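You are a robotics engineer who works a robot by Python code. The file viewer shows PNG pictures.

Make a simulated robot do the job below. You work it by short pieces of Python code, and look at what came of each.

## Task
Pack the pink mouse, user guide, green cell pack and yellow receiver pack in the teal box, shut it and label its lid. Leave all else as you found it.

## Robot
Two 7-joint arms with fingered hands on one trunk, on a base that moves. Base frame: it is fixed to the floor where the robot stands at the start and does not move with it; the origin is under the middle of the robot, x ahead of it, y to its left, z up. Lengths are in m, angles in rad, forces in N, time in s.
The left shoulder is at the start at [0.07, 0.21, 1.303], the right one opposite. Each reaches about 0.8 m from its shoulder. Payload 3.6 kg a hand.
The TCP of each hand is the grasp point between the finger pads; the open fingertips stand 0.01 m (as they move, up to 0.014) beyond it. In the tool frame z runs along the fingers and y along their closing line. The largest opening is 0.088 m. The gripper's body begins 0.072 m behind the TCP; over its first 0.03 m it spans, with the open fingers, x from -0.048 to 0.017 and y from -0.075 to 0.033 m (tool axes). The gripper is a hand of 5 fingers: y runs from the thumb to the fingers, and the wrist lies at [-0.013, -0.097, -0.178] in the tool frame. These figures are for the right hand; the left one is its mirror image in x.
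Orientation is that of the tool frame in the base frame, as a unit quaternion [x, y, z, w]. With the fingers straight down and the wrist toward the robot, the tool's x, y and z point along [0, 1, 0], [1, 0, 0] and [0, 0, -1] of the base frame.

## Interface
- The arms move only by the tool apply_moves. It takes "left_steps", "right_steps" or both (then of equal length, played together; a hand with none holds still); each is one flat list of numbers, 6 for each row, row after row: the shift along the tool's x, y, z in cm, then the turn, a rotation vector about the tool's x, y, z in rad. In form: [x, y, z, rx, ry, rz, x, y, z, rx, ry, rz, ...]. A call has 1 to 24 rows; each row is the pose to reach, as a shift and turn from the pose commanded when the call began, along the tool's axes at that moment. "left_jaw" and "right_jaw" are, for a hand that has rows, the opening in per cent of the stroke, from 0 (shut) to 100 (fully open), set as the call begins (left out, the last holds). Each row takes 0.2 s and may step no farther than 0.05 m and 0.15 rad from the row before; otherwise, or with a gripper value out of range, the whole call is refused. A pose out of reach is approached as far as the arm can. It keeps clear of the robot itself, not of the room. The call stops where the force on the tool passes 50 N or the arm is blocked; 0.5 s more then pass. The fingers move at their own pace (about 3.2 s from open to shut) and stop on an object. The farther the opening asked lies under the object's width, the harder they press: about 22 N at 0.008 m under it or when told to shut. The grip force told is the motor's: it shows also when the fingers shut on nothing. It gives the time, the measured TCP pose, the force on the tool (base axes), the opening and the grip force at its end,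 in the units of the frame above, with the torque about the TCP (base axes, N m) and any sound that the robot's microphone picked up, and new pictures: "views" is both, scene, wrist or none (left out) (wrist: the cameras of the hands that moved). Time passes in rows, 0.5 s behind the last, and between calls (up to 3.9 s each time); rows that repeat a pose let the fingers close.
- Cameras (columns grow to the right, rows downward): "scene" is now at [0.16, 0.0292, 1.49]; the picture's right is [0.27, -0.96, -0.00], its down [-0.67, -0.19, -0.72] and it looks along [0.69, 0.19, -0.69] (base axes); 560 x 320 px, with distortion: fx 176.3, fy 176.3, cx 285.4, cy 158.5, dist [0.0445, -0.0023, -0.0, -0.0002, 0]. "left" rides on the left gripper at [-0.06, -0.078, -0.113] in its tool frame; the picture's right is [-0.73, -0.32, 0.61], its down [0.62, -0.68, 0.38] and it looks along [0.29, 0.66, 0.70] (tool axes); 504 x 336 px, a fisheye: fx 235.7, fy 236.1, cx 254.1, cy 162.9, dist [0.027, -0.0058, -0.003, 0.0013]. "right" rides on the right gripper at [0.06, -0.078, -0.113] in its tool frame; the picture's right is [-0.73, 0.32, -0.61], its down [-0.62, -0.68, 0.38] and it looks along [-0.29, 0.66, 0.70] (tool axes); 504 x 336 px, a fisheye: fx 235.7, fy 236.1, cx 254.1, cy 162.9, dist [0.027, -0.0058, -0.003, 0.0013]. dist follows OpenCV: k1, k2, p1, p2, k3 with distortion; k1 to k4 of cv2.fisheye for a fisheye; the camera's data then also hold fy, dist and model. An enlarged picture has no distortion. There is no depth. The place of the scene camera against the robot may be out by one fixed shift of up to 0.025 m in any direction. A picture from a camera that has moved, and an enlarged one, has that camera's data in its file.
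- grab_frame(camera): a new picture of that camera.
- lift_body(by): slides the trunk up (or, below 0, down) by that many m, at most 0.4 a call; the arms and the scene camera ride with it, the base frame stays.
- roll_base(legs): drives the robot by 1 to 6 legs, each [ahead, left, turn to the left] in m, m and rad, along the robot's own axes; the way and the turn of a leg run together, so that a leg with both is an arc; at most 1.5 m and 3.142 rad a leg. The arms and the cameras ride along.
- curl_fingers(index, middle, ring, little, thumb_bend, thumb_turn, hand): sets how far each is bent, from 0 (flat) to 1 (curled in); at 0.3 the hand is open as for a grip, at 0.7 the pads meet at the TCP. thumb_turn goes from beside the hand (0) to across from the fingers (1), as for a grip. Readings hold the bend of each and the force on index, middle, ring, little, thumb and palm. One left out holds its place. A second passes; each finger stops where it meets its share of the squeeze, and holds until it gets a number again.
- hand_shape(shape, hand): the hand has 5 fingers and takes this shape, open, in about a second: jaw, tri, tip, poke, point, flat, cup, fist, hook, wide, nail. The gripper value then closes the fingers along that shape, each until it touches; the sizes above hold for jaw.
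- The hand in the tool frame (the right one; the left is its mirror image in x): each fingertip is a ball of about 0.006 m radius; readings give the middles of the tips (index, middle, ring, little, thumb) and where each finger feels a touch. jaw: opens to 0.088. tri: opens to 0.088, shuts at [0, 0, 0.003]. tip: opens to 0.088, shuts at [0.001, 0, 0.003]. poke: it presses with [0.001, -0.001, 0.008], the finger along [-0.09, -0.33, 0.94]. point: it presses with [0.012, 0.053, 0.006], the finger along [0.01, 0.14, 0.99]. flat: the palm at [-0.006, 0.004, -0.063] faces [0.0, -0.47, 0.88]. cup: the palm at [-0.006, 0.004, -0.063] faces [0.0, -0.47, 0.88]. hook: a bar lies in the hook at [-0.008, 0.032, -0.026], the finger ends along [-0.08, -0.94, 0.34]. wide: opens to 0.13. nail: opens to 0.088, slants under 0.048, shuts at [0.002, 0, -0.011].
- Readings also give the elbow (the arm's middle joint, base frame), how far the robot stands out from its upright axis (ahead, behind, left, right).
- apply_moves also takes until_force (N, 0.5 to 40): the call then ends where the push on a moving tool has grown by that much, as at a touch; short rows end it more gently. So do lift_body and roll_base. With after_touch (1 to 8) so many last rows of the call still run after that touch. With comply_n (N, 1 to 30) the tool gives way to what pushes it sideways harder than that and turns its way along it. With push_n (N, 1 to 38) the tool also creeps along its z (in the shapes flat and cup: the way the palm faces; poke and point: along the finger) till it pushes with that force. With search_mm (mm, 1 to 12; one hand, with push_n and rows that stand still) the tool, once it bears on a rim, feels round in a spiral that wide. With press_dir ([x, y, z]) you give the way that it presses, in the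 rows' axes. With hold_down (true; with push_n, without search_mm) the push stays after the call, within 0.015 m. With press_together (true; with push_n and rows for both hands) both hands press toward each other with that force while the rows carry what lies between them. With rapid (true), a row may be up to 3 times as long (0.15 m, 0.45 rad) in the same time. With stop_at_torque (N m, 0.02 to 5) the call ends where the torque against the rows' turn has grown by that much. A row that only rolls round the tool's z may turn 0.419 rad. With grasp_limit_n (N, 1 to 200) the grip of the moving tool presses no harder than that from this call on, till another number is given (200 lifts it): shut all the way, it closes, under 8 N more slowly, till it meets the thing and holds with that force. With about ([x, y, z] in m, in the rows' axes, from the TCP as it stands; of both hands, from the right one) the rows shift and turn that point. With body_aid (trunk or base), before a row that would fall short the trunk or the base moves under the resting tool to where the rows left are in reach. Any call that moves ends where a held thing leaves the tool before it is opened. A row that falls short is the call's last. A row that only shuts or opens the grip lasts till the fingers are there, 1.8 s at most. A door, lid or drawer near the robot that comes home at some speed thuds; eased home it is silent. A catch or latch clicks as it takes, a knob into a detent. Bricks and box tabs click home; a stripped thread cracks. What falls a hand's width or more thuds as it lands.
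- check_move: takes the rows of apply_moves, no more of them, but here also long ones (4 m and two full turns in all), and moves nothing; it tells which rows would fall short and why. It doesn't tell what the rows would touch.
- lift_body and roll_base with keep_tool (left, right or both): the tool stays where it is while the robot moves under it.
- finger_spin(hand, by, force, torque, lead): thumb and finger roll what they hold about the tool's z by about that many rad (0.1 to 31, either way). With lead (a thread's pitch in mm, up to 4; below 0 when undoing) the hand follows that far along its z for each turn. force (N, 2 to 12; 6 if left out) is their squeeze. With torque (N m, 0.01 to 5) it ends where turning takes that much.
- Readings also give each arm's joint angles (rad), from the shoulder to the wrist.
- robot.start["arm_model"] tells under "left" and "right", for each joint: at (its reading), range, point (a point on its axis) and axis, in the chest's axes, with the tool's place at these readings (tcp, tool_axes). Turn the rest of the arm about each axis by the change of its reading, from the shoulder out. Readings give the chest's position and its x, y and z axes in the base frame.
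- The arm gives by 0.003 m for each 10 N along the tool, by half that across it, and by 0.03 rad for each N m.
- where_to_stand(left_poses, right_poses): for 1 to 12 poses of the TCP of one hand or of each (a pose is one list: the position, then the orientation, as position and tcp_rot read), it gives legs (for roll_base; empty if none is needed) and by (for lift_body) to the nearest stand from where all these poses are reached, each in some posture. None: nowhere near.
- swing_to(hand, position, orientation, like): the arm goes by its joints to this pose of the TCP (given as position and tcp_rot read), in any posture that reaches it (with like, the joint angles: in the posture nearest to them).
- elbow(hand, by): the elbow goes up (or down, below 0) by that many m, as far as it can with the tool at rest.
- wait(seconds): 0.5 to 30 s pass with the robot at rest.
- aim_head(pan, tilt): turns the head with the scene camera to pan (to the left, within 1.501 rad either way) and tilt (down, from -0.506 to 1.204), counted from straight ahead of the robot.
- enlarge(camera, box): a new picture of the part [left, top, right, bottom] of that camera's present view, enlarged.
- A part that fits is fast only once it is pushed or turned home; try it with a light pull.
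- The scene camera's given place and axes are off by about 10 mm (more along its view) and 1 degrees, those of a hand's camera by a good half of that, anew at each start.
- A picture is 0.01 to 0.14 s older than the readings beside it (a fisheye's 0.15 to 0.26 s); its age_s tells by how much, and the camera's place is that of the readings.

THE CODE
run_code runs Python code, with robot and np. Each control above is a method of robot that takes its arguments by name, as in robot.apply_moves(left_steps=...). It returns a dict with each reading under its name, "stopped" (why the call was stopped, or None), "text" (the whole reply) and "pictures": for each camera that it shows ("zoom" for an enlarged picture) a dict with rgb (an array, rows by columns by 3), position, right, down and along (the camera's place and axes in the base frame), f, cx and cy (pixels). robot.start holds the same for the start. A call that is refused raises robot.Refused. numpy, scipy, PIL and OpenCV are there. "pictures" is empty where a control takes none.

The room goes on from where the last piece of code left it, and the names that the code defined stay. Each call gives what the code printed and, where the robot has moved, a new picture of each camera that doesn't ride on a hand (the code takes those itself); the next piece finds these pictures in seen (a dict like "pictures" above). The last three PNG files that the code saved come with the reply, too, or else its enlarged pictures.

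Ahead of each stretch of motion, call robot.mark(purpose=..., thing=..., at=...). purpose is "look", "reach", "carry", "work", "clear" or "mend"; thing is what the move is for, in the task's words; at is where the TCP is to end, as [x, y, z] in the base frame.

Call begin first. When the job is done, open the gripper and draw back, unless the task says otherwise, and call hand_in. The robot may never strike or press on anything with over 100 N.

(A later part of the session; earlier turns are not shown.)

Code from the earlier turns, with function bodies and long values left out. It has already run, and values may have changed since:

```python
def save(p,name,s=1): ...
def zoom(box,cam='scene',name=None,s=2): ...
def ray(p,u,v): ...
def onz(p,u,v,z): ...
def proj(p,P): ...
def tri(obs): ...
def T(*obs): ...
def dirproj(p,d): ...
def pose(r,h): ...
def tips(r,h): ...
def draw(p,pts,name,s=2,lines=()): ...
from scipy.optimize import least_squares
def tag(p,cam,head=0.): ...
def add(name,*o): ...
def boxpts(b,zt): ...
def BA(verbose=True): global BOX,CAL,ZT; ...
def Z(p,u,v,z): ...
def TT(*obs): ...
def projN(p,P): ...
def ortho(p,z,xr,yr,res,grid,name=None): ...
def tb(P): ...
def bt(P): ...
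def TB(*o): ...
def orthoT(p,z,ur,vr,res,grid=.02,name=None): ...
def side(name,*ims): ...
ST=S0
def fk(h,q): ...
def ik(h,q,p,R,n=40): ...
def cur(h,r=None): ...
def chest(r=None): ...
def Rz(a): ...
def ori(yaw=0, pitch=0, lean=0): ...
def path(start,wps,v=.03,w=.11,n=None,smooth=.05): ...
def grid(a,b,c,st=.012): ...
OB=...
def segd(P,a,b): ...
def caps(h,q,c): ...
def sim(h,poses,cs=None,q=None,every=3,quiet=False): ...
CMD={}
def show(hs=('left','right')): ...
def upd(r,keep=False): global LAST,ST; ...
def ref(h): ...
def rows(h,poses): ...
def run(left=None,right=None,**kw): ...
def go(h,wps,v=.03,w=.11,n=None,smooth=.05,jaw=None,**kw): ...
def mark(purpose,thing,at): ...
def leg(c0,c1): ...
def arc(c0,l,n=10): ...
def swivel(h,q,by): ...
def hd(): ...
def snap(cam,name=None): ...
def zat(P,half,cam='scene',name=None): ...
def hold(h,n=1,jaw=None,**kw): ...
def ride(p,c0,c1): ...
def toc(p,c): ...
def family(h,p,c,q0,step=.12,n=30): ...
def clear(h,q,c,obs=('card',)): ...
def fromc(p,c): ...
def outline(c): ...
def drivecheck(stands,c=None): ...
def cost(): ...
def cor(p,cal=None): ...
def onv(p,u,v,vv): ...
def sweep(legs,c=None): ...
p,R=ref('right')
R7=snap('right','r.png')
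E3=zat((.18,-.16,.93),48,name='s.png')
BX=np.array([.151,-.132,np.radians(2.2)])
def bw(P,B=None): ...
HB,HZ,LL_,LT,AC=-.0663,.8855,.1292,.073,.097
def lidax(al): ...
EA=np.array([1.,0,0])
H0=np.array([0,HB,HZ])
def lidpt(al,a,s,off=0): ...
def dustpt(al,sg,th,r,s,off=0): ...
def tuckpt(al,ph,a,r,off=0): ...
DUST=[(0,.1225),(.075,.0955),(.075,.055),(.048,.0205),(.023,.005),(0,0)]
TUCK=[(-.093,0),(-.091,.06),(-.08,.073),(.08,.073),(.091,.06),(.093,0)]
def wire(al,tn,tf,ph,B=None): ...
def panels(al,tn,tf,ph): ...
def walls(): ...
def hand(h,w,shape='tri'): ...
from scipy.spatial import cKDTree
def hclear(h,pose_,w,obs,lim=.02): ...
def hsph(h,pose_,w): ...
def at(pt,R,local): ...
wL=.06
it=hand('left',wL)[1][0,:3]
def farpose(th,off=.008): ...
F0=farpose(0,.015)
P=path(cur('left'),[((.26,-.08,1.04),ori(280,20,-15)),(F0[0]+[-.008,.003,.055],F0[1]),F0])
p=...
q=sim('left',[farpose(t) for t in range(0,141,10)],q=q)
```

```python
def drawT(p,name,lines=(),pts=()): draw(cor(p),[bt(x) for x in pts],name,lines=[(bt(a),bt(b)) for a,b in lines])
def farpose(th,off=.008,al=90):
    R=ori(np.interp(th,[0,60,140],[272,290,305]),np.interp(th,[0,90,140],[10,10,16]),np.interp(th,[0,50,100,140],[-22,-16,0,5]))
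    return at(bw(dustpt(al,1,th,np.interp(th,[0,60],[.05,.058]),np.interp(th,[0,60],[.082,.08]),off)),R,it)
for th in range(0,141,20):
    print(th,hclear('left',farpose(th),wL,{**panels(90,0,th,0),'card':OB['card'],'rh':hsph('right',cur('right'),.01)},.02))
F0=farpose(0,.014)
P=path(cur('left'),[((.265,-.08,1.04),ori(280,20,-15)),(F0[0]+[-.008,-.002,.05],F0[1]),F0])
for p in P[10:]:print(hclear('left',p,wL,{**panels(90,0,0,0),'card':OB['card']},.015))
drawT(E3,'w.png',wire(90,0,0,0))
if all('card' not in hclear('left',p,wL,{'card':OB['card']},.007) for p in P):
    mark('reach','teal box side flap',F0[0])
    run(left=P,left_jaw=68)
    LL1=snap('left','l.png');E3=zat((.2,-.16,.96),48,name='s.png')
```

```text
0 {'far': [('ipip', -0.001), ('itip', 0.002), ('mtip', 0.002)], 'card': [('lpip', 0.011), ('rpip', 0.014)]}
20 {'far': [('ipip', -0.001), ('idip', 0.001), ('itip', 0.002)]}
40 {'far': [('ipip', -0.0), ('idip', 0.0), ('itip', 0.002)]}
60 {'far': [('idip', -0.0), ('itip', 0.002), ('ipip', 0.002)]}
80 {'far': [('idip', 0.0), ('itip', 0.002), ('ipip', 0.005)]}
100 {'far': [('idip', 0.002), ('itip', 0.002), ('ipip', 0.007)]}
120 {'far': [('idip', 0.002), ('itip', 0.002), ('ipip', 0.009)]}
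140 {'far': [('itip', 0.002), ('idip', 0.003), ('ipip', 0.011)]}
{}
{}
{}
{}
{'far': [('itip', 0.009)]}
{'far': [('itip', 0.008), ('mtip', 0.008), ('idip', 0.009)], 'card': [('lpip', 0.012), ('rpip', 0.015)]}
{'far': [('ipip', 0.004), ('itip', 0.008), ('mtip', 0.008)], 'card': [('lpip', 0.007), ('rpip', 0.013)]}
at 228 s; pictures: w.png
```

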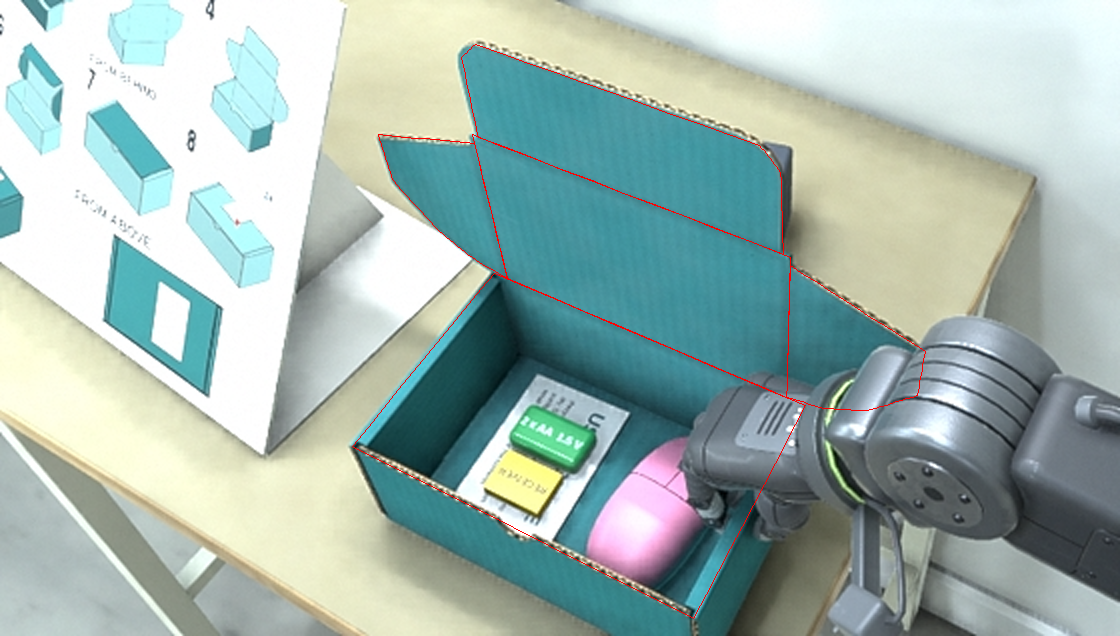

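```python
def farpose(th,off=.008,al=90):
    R=ori(np.interp(th,[0,60,140],[272,290,305]),np.interp(th,[0,90,140],[10,10,16]),np.interp(th,[0,50,100,140],[-26,-16,0,5]))
    return at(bw(dustpt(al,1,th,np.interp(th,[0,35],[.046,.058]),np.interp(th,[0,60],[.084,.08]),off)),R,it)
F0=farpose(0,.014)
P=path(cur('left'),[((.265,-.08,1.04),ori(280,20,-15)),(F0[0]+[-.005,-.002,.05],F0[1]),F0])
for p in P[12:]+[farpose(t) for t in(0,10,20,30)]:print(hclear('left',p,wL,{**panels(90,0,0,0),'card':OB['card']},.015))
mark('reach','teal box side flap',F0[0])
run(left=P,left_jaw=68)
LL1=snap('left','l.png');E3=zat((.2,-.16,.96),48,name='s.png');R7=snap('right','r.png')
```

```text
{}
{'tuck': [('imcp', 0.014)]}
{'far': [('itip', 0.009)], 'tuck': [('imcp', 0.01)]}
{'far': [('itip', 0.008), ('mtip', 0.008), ('idip', 0.009)], 'tuck': [('imcp', 0.012)]}
{'lidp': [('imcp', 0.011)], 'far': [('ipip', 0.003), ('mtip', 0.008), ('itip', 0.008)], 'tuck': [('imcp', 0.014)], 'card': [('lpip', 0.014)]}
{'lidp': [('imcp', 0.014)], 'far': [('ipip', -0.002), ('mtip', 0.002), ('itip', 0.002)]}
{'far': [('idip', -0.004), ('itip', -0.004), ('mtip', -0.004)]}
{'far': [('idip', 0.001), ('mdip', 0.003), ('itip', 0.005)]}
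{'far': [('idip', 0.012), ('mdip', 0.013)]}
{'right_touch': [[0.0072, 0.0024, 0.0028], [-0.0084, 0.0033, 0.0031], None, None, [-0.0011, -0.007, 0.0032]], "left joints allow a turn about the tool's z of": [1.396, -1.047]}
t 231.7 stopped None chest [-0.1801  0.2589 -0.7879  1.3024] []
left [ 0.3008 -0.1695  0.9687] y [-0.04  -0.987  0.157] z [ 0.434 -0.158 -0.887] F [1.  0.2 0.4] w 0.0611 gf 0.1 [0.0, 0.0, 0.0, 0.0, 0.1, 0.0] 
   elb [0.2003 0.2463 1.0872] q [0.707, 0.229, -0.801, 1.389, 0.278, -0.913, -0.134]
at 232 s; pictures: scene, l.png, s.png, r.png
```

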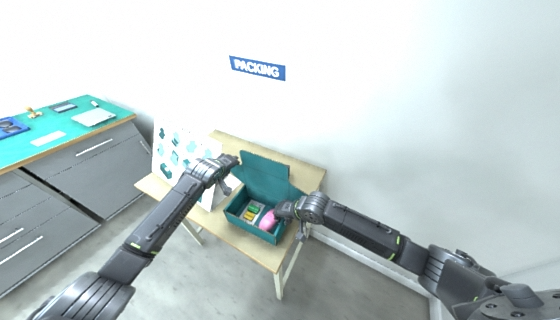

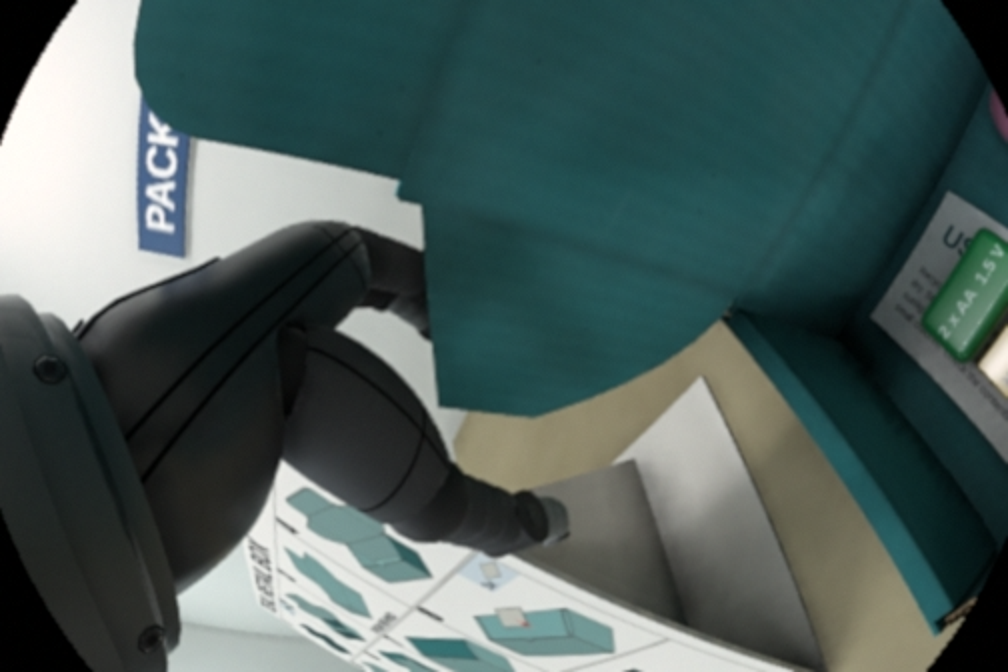

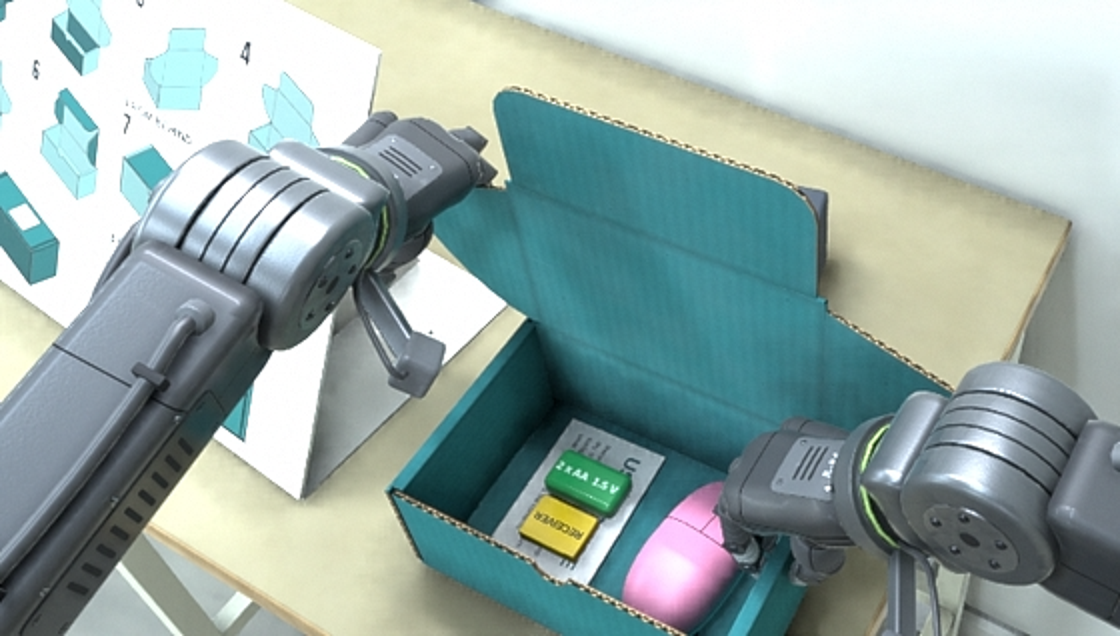

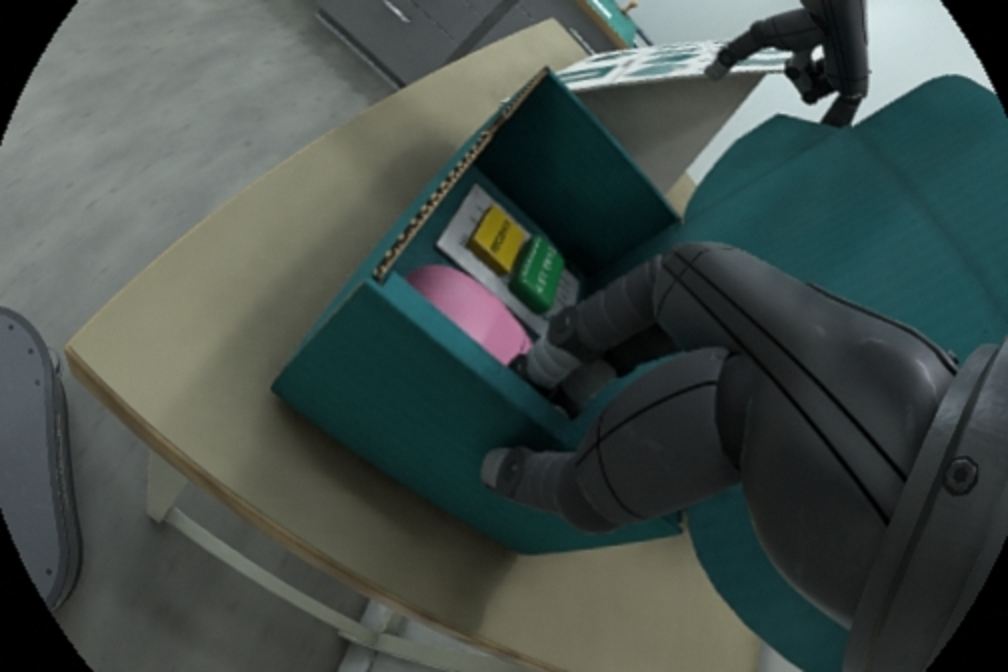

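```python
mark('work','teal box side flap',farpose(140)[0])
run(left=[farpose(t) for t in(0,8,18,28,39,50,60)])
def look3(st=None,c=(.17,-.16,.94),half=48):
    global LL1,E3,R7
    LL1=snap('left');E3=zat(c,half);R7=snap('right')
    for p,n in((LL1,'l.png'),(E3,'s.png'),(R7,'r.png')):drawT(p,n,wire(*st) if st else ())
look3((90,0,60,0))
```

```text
{'left_touch': [[-0.0097, 0.0298, -0.0377], [0.0076, 0.0309, 0.0044], None, None, None], 'right_touch': [[0.0076, 0.0011, 0.0026], [-0.009, 0.0048, 0.0033], None, None, [-0.0003, -0.0077, 0.0023]], "left joints allow a turn about the tool's z of": [2.094, -0.873]}
t 233.6 stopped None chest [-0.1804  0.2594 -0.7878  1.3024] []
left [ 0.2796 -0.1096  0.9628] y [ 0.303 -0.937  0.174] z [ 0.269 -0.091 -0.959] F [1.6 0.1 0.8] w 0.0609 gf 0.1 [1.6, 0.4, 0.1, 0.0, 0.1, 0.1] 
   elb [0.1763 0.2866 1.0477] q [0.51, 0.255, -0.663, 1.66, 0.131, -1.143, 0.202]
at 234 s; pictures: scene, l.png, s.png, r.png
```

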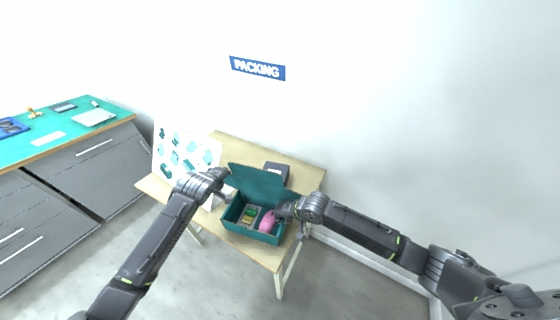

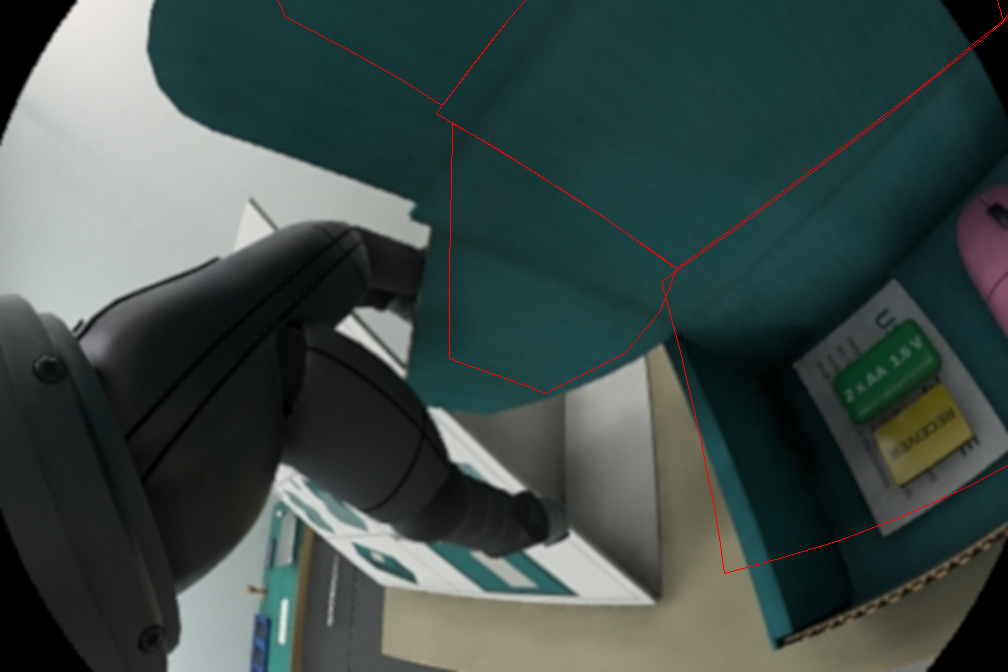

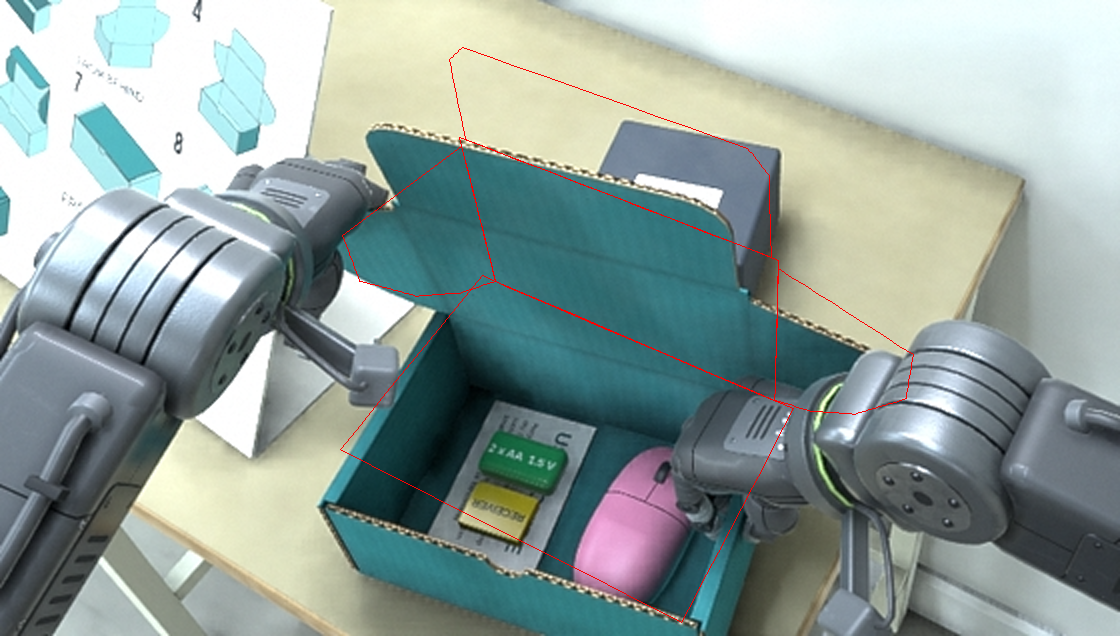

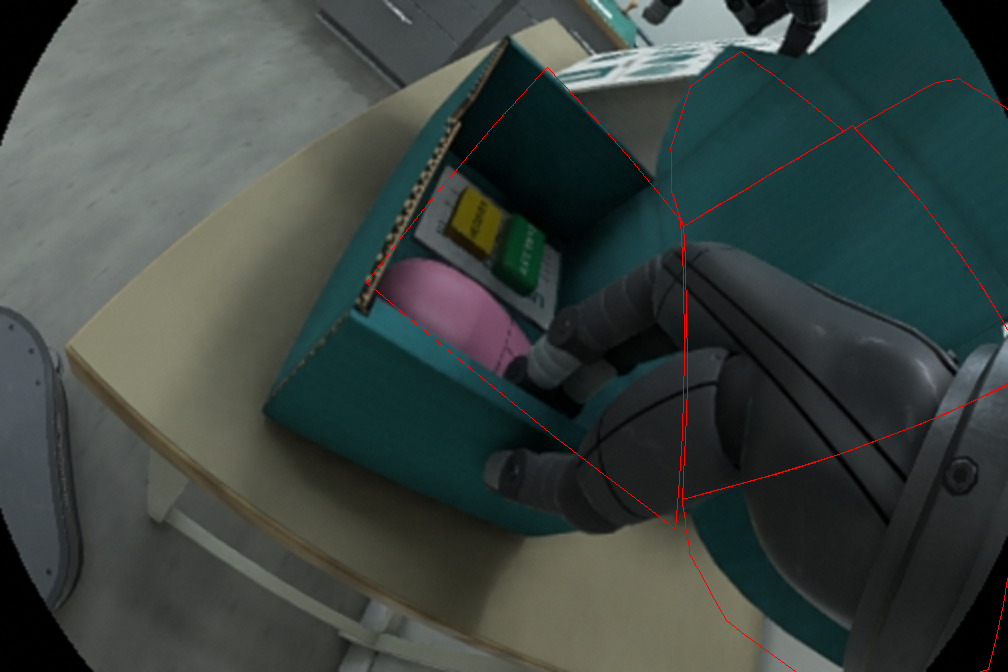

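```python
LS=np.array([90.,0,0,0])
def mp(n,s):
    al,tn,tf,ph=s
    D={'fft':(.1085,.0675,.883),'nft':(-.1085,.0675,.883),'fbt':(.1085,-.0675,.883),'nbt':(-.1085,-.0675,.883),'ffb':(.1085,.0675,.8),'nfb':(-.1085,.0675,.8),'nbb':(-.1085,-.0675,.8),'fbb':(.1085,-.0675,.8),
    'lf':lidpt(al,AC,LL_),'ln':lidpt(al,-AC,LL_),'f1':dustpt(al,1,tf,.075,.0955),'f2':dustpt(al,1,tf,.075,.055),'n1':dustpt(al,-1,tn,.075,.0955),'n2':dustpt(al,-1,tn,.075,.055),'tf':tuckpt(al,ph,.087,.069),'tn':tuckpt(al,ph,-.087,.069)}
    return np.array(D[n])
def fit(obs):
    global BX,LS
    x0=np.r_[BX,LS]
    def res(x): return np.concatenate([(proj(cor(p),bt(bw(mp(n,x[3:]),x[:3])))*2+.5-[u,v])/(3 if n[0]!='t' else 7) for p,n,u,v in obs]+[(x-x0)/[.05,.05,.3,60,60,60,60]])
    s=least_squares(res,x0,x_scale=[.01,.01,.1,10,10,10,10],loss='soft_l1');BX=s.x[:3];LS=s.x[3:]
    print('box',BX[:2],'yaw',np.degrees(BX[2]).round(1),'al,tn,tf,ph',LS.round(1),'res',np.hypot(*res(s.x)[:-7].reshape(-1,2).T).round(1))
fit([(E3,'fft',318,505),(E3,'nft',700,630),(E3,'ffb',356,572),(E3,'lf',392,206),(E3,'ln',749,290),(E3,'tf',371,129),(E3,'tn',725,216),(LL1,'fft',775,650),(LL1,'lf',410,214),(LL1,'f2',482,413),(R7,'fft',508,35),(R7,'nft',352,312),(R7,'nfb',263,412),(R7,'f1',735,44)])
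drawT(E3,'s.png',wire(*LS))
print(bw(mp('ffb',LS)),bw(mp('nfb',LS)))
```

```text
box [ 0.149  -0.1169] yaw 10.8 al,tn,tf,ph [80.8 -0.   4.2  1.7] res [0.8 0.8 0.3 2.6 0.7 0.1 1.3 2.4 2.2 0.8 0.9 1.  1.2 1.7]
[ 0.2429 -0.0303  0.8   ] [ 0.0297 -0.0709  0.8   ]
at 234 s; pictures: s.png
```

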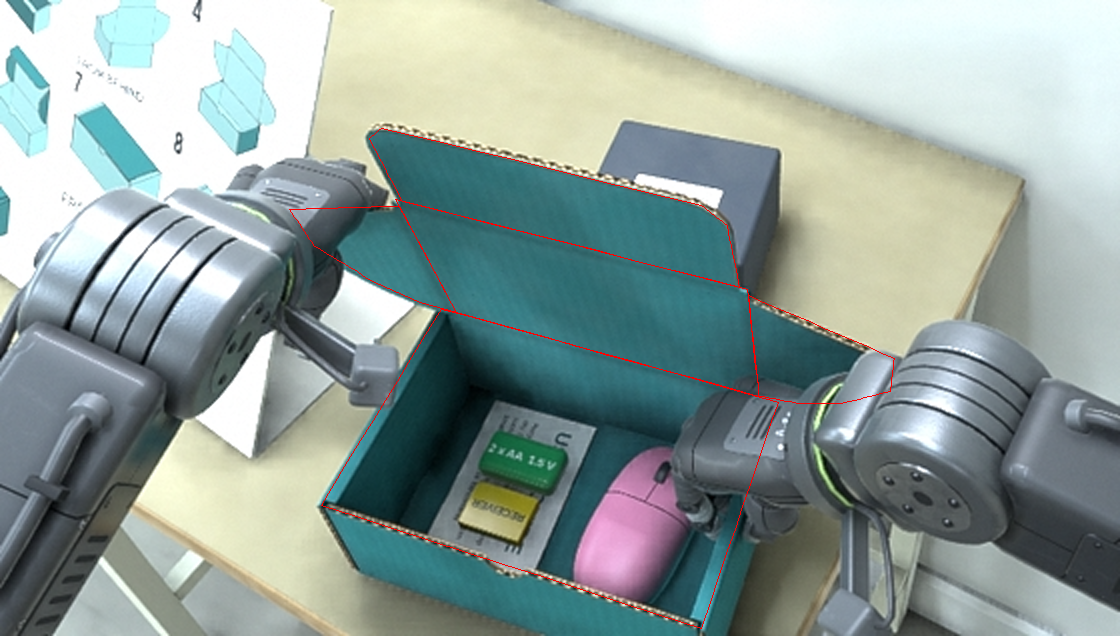

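```python
side('o.png',orthoT(E3,.815,(.0,.30),(-.24,-.0),.0004),orthoT(R7,.815,(.0,.30),(-.24,-.0),.0004))
wL=.045;it=hand('left',wL)[1][0,:3]
def farpose(th,off=.008,flex=7):
    R=ori(np.interp(th,[0,60,140],[297,305,312]),np.interp(th,[0,90,140],[3,5,14]),np.interp(th,[0,50,100,140],[-10,-4,0,5]))
    return at(bw(dustpt(90-flex*np.cos(np.radians(th)),1,th,np.interp(th,[0,15,45],[.046,.05,.062]),np.interp(th,[0,40],[.082,.074]),off)),R,it)
RH=(bw((-.047,0,.813)),ori(np.degrees(BX[2])-5,0,2))
print(hclear('right',RH,.068,{**panels(88,0,0,0),'w':walls()},.015))
print(hclear('left',farpose(0,.016,0),wL,{**panels(90,0,0,0),'card':OB['card']},.02))
for th in range(0,151,15):
    print(th,hclear('left',farpose(th),wL,{**panels(90-7*np.cos(np.radians(th)),0,th,0),'card':OB['card'],'rh':hsph('right',RH,.068)},.018))
```

```text
{'w': [('td', 0.002), ('tm', 0.003), ('ttip', 0.006)], 'table': [('itip', 0.004), ('mtip', 0.004), ('ttip', 0.004)]}
{'far': [('mtip', 0.006), ('itip', 0.01), ('mdip', 0.012)], 'tuck': [('p1', 0.018)], 'card': [('mpip', 0.015), ('mdip', 0.015), ('mtip', 0.018)]}
0 {'far': [('mtip', -0.002), ('itip', 0.002), ('mdip', 0.006)], 'tuck': [('p1', 0.018)]}
15 {'far': [('mtip', 0.002), ('itip', 0.002), ('idip', 0.009)]}
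30 {'far': [('itip', 0.002), ('mtip', 0.005), ('idip', 0.008)]}
45 {'far': [('itip', 0.002), ('ipip', 0.006), ('idip', 0.006)]}
60 {'far': [('itip', 0.002), ('ipip', 0.005), ('idip', 0.005)]}
75 {'far': [('itip', 0.002), ('ipip', 0.004), ('idip', 0.004)]}
90 {'far': [('itip', 0.002), ('idip', 0.003), ('ipip', 0.004)]}
105 {'far': [('itip', 0.002), ('idip', 0.002), ('ipip', 0.004)]}
120 {'far': [('idip', 0.002), ('itip', 0.002), ('ipip', 0.006)]}
135 {'far': [('itip', 0.002), ('idip', 0.003), ('ipip', 0.008)]}
150 {'far': [('itip', 0.002), ('idip', 0.003), ('ipip', 0.009)]}
at 234 s; pictures: o.png
```

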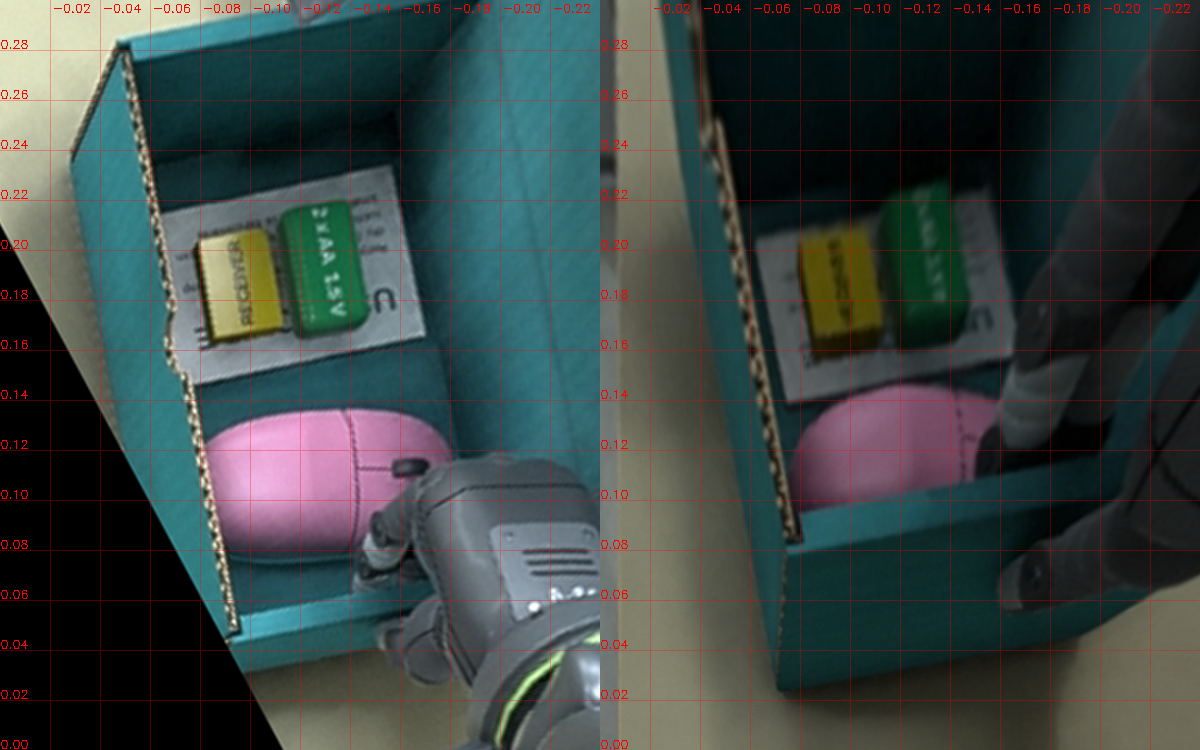

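```python
RH=(np.array((.104,-.112,.812)),ori(6,0,2))
mark('mend','teal box',RH[0])
run(left=path(ref('left'),[farpose(0,.015,0)],n=5),right=[ref('right')]*5,left_jaw=51,right_jaw=30)
go('right',[((.048,-.125,.905),ori(3,3,3)),((.075,-.117,.918),None),((.104,-.112,.905),RH[1])],jaw=78,v=.016)
look3((90,0,0,0));print(ST['right_grip_width'])
```

```text
{"left joints allow a turn about the tool's z of": [1.571, -0.698], "right joints allow a turn about the tool's z of": [1.396, -3.491]}
t 235.2 stopped None chest [-0.1802  0.2592 -0.7878  1.3027] []
left [ 0.2977 -0.141   0.969 ] y [ 0.443 -0.895  0.055] z [ 0.181  0.029 -0.983] F [-1.5  0.   0.5] w 0.0449 gf 0.1 [0.0, 0.1, 0.0, 0.1, 0.0, 0.0] 
   elb [0.1948 0.2339 1.0856] q [0.714, 0.18, -0.74, 1.414, 0.19, -1.246, 0.344]
right [ 0.0457 -0.1324  0.8694] y [0.999 0.006 0.047] z [ 0.047 -0.048 -0.998] F [-0.1  0.5  0.1] w 0.0251 gf 0.0 [0.0, 0.0, 0.0, 0.0, 0.1, 0.1] 
   elb [-0.3539 -0.112   1.0617] q [0.209, 0.663, -0.716, 1.901, 0.607, -0.897, -0.04]
{"right joints allow a turn about the tool's z of": [0.873, -2.269]}
t 237.5 stopped None chest [-0.1796  0.259  -0.7878  1.3027] []
right [ 0.1048 -0.1148  0.9059] y [ 0.994  0.109 -0.004] z [ 0.    -0.034 -0.999] F [-0.3 -0.3 -0.8] w 0.0698 gf 0.0 [0.0, 0.0, 0.0, 0.0, 0.1, 0.0] 
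   elb [-0.284  -0.123   1.0596] q [0.421, 0.517, -0.794, 1.833, 0.679, -1.098, -0.084]
0.0698
at 238 s; pictures: scene, l.png, s.png, r.png
```

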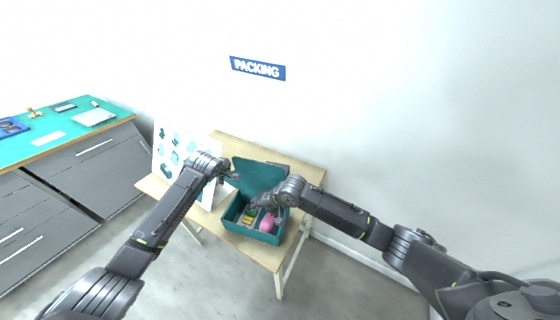

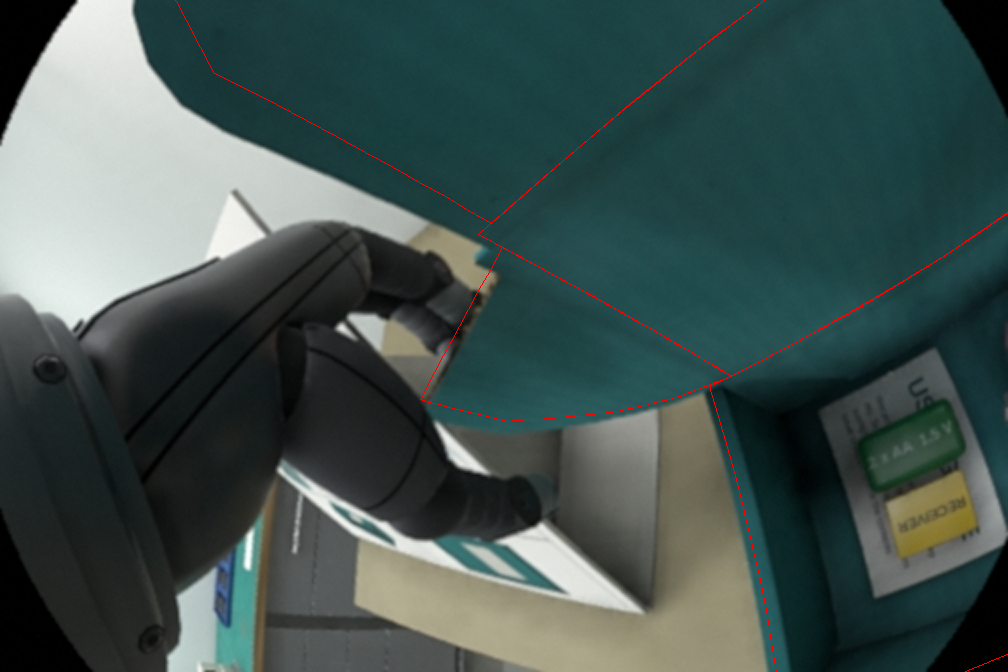

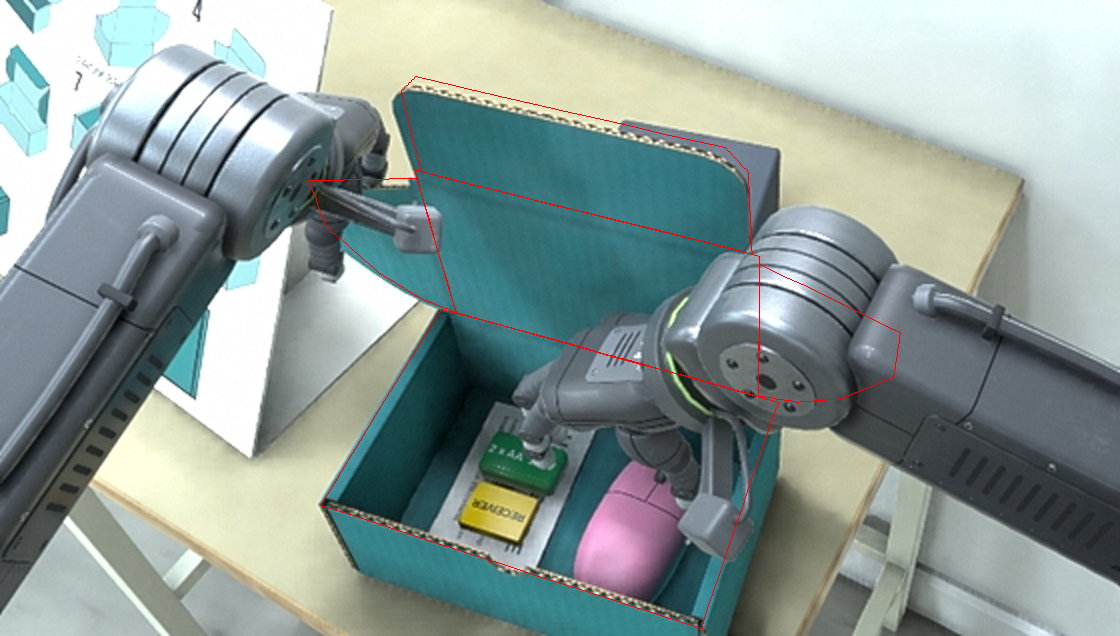

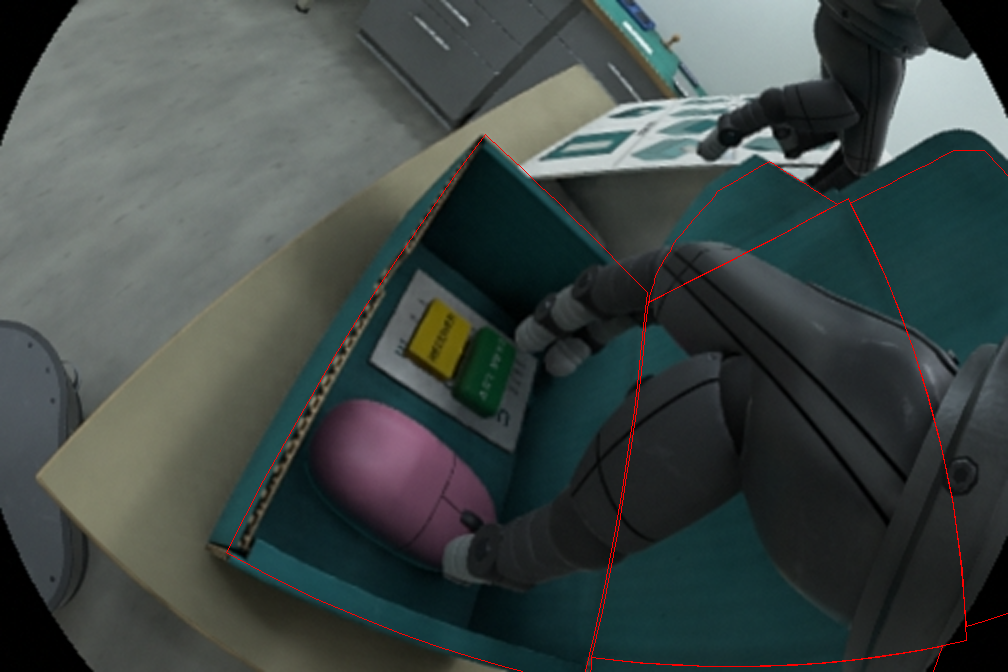

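```python
CMD.pop('right',None)
go('right',[((.1045,-.112,.826),RH[1])],v=.025)
go('right',[((.1045,-.112,.808),RH[1])],n=3,until_force=5)
hold('right',5,push_n=16,hold_down=True)
print(tb(tips(ST,'right')))
look3((88,0,0,0))
```

```text
{"right joints allow a turn about the tool's z of": [1.396, -2.269]}
t 239.1 stopped None chest [-0.1798  0.2591 -0.7878  1.3027] []
right [ 0.1053 -0.1101  0.8237] y [0.995 0.102 0.005] z [ 0.009 -0.033 -0.999] F [0.3 0.4 0.3] w 0.0698 gf 0.0 [0.0, 0.1, 0.0, 0.0, 0.0, 0.0] 
   elb [-0.281  -0.1001  1.0423] q [0.349, 0.463, -0.84, 1.613, 0.635, -0.873, -0.175]
{'right_touch': [None, [-0.0045, 0.0408, 0.0101], None, None, None], "right joints allow a turn about the tool's z of": [1.396, -1.92], 'stopped in row 3 (right hand)': "the force on the tool changed by as much as was asked; the commanded pose now lies on the row's line, as far along as the tool got"}
t 240.6 stopped stopped in row 3 (right hand): the force on the tool changed by as much as was asked; the commanded pose now lies on the row's line, as far along as the tool got chest [-0.1799  0.259  -0.7878  1.3027] []
right [ 0.1067 -0.1108  0.8127] y [0.995 0.102 0.009] z [ 0.012 -0.031 -0.999] F [-1.  -1.   1.2] w 0.069 gf 0.1 [0.0, 1.7, 0.0, 0.0, 0.0, 0.1] 
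   elb [-0.2779 -0.0953  1.0415] q [0.347, 0.447, -0.848, 1.566, 0.637, -0.838, -0.195]
{'left_mean force': [-0.29, -0.16, -0.23], 'right_mean force': [-0.7, -0.08, 12.43], 'right_still pressing with': 16, 'right_touch': [[0.0105, 0.0446, 0.0075], [-0.0042, 0.0403, 0.0086], None, None, [0.0032, -0.0472, 0.0079]], "right joints allow a turn about the tool's z of": [1.396, -1.745]}
t 241.8 stopped None chest [-0.1812  0.262  -0.7878  1.3029] []
right [ 0.1072 -0.1102  0.8116] y [0.995 0.102 0.011] z [ 0.014 -0.034 -0.999] F [-1.8 -0.5 15.3] w 0.0672 gf 0.1 [1.1, 8.1, 0.0, 0.0, 7.0, 0.1] 
   elb [-0.2779 -0.0965  1.0397] q [0.351, 0.442, -0.848, 1.552, 0.641, -0.827, -0.202]
[[ 0.1467 -0.0993  0.8095]
 [ 0.147  -0.1133  0.8093]
 [ 0.1036 -0.1295  0.8588]
 [ 0.103  -0.1401  0.8644]
 [ 0.0659 -0.1139  0.8083]]
at 242 s; pictures: scene, l.png, s.png, r.png
```

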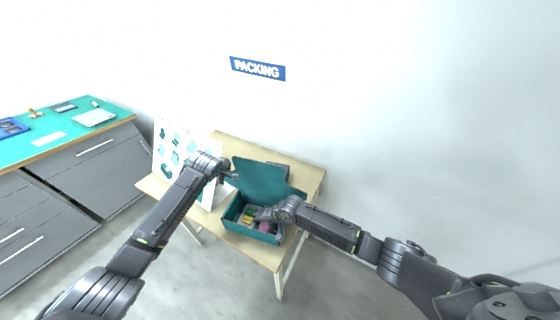

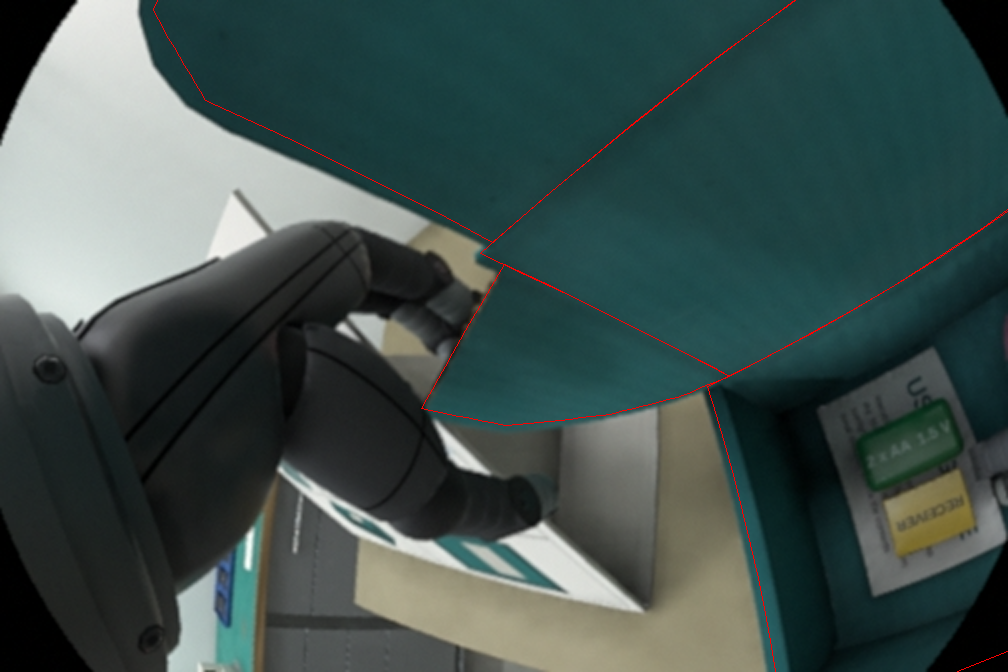

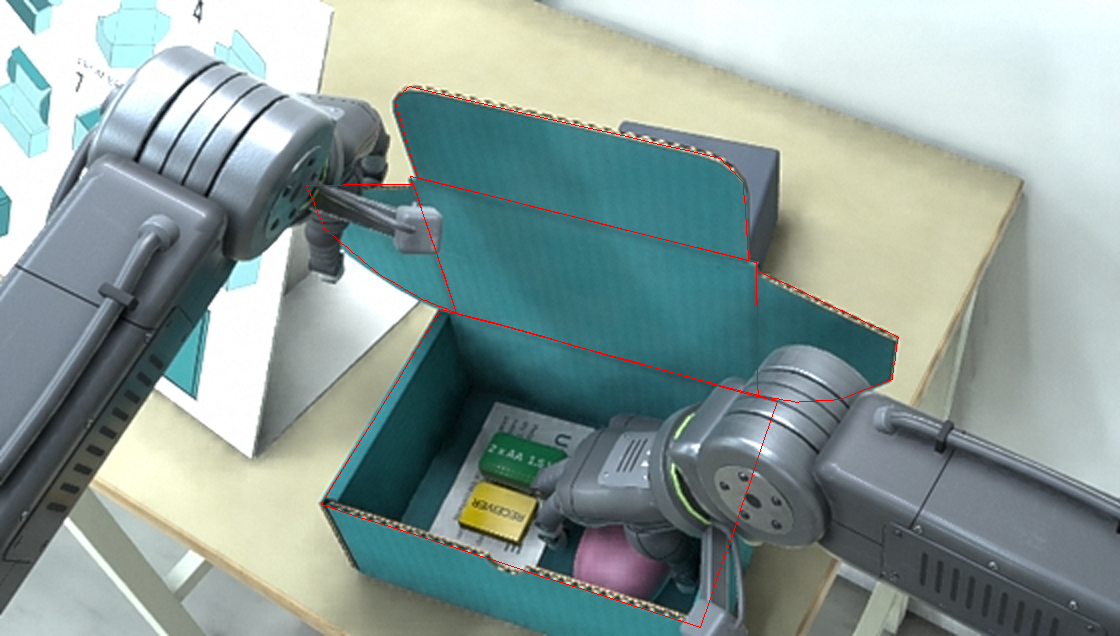

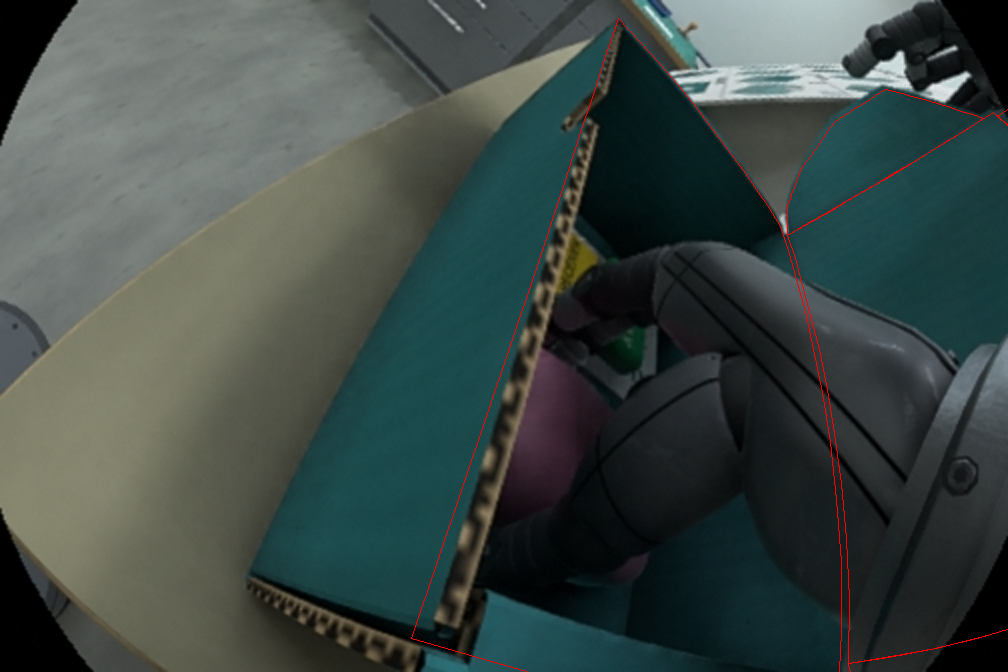

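```python
mark('work','teal box side flap',farpose(130)[0])
run(left=[farpose(t) for t in(0,8,18,28,38,47)])
look3((84,0,47,0))
```

```text
{'left_touch': [[-0.0092, 0.0246, 0.0038], [0.0055, 0.0218, 0.0032], None, None, None], 'right_still pressing with': 16, 'right_touch': [None, [-0.0043, 0.0415, 0.0097], None, None, [0.0032, -0.046, 0.0084]], "left joints allow a turn about the tool's z of": [1.92, -0.175]}
t 243.6 stopped None chest [-0.1819  0.2618 -0.7879  1.303 ] []
left [ 0.2867 -0.0849  0.9578] y [ 0.545 -0.836  0.071] z [ 0.107 -0.014 -0.994] F [ 1.3 -1.   0.9] w 0.0449 gf 0.1 [1.5, 0.5, 0.1, 0.0, 0.0, 0.0] 
   elb [0.2017 0.2918 1.0645] q [0.574, 0.332, -0.728, 1.667, 0.204, -1.292, 0.524]
at 244 s; pictures: scene, l.png, s.png, r.png
```

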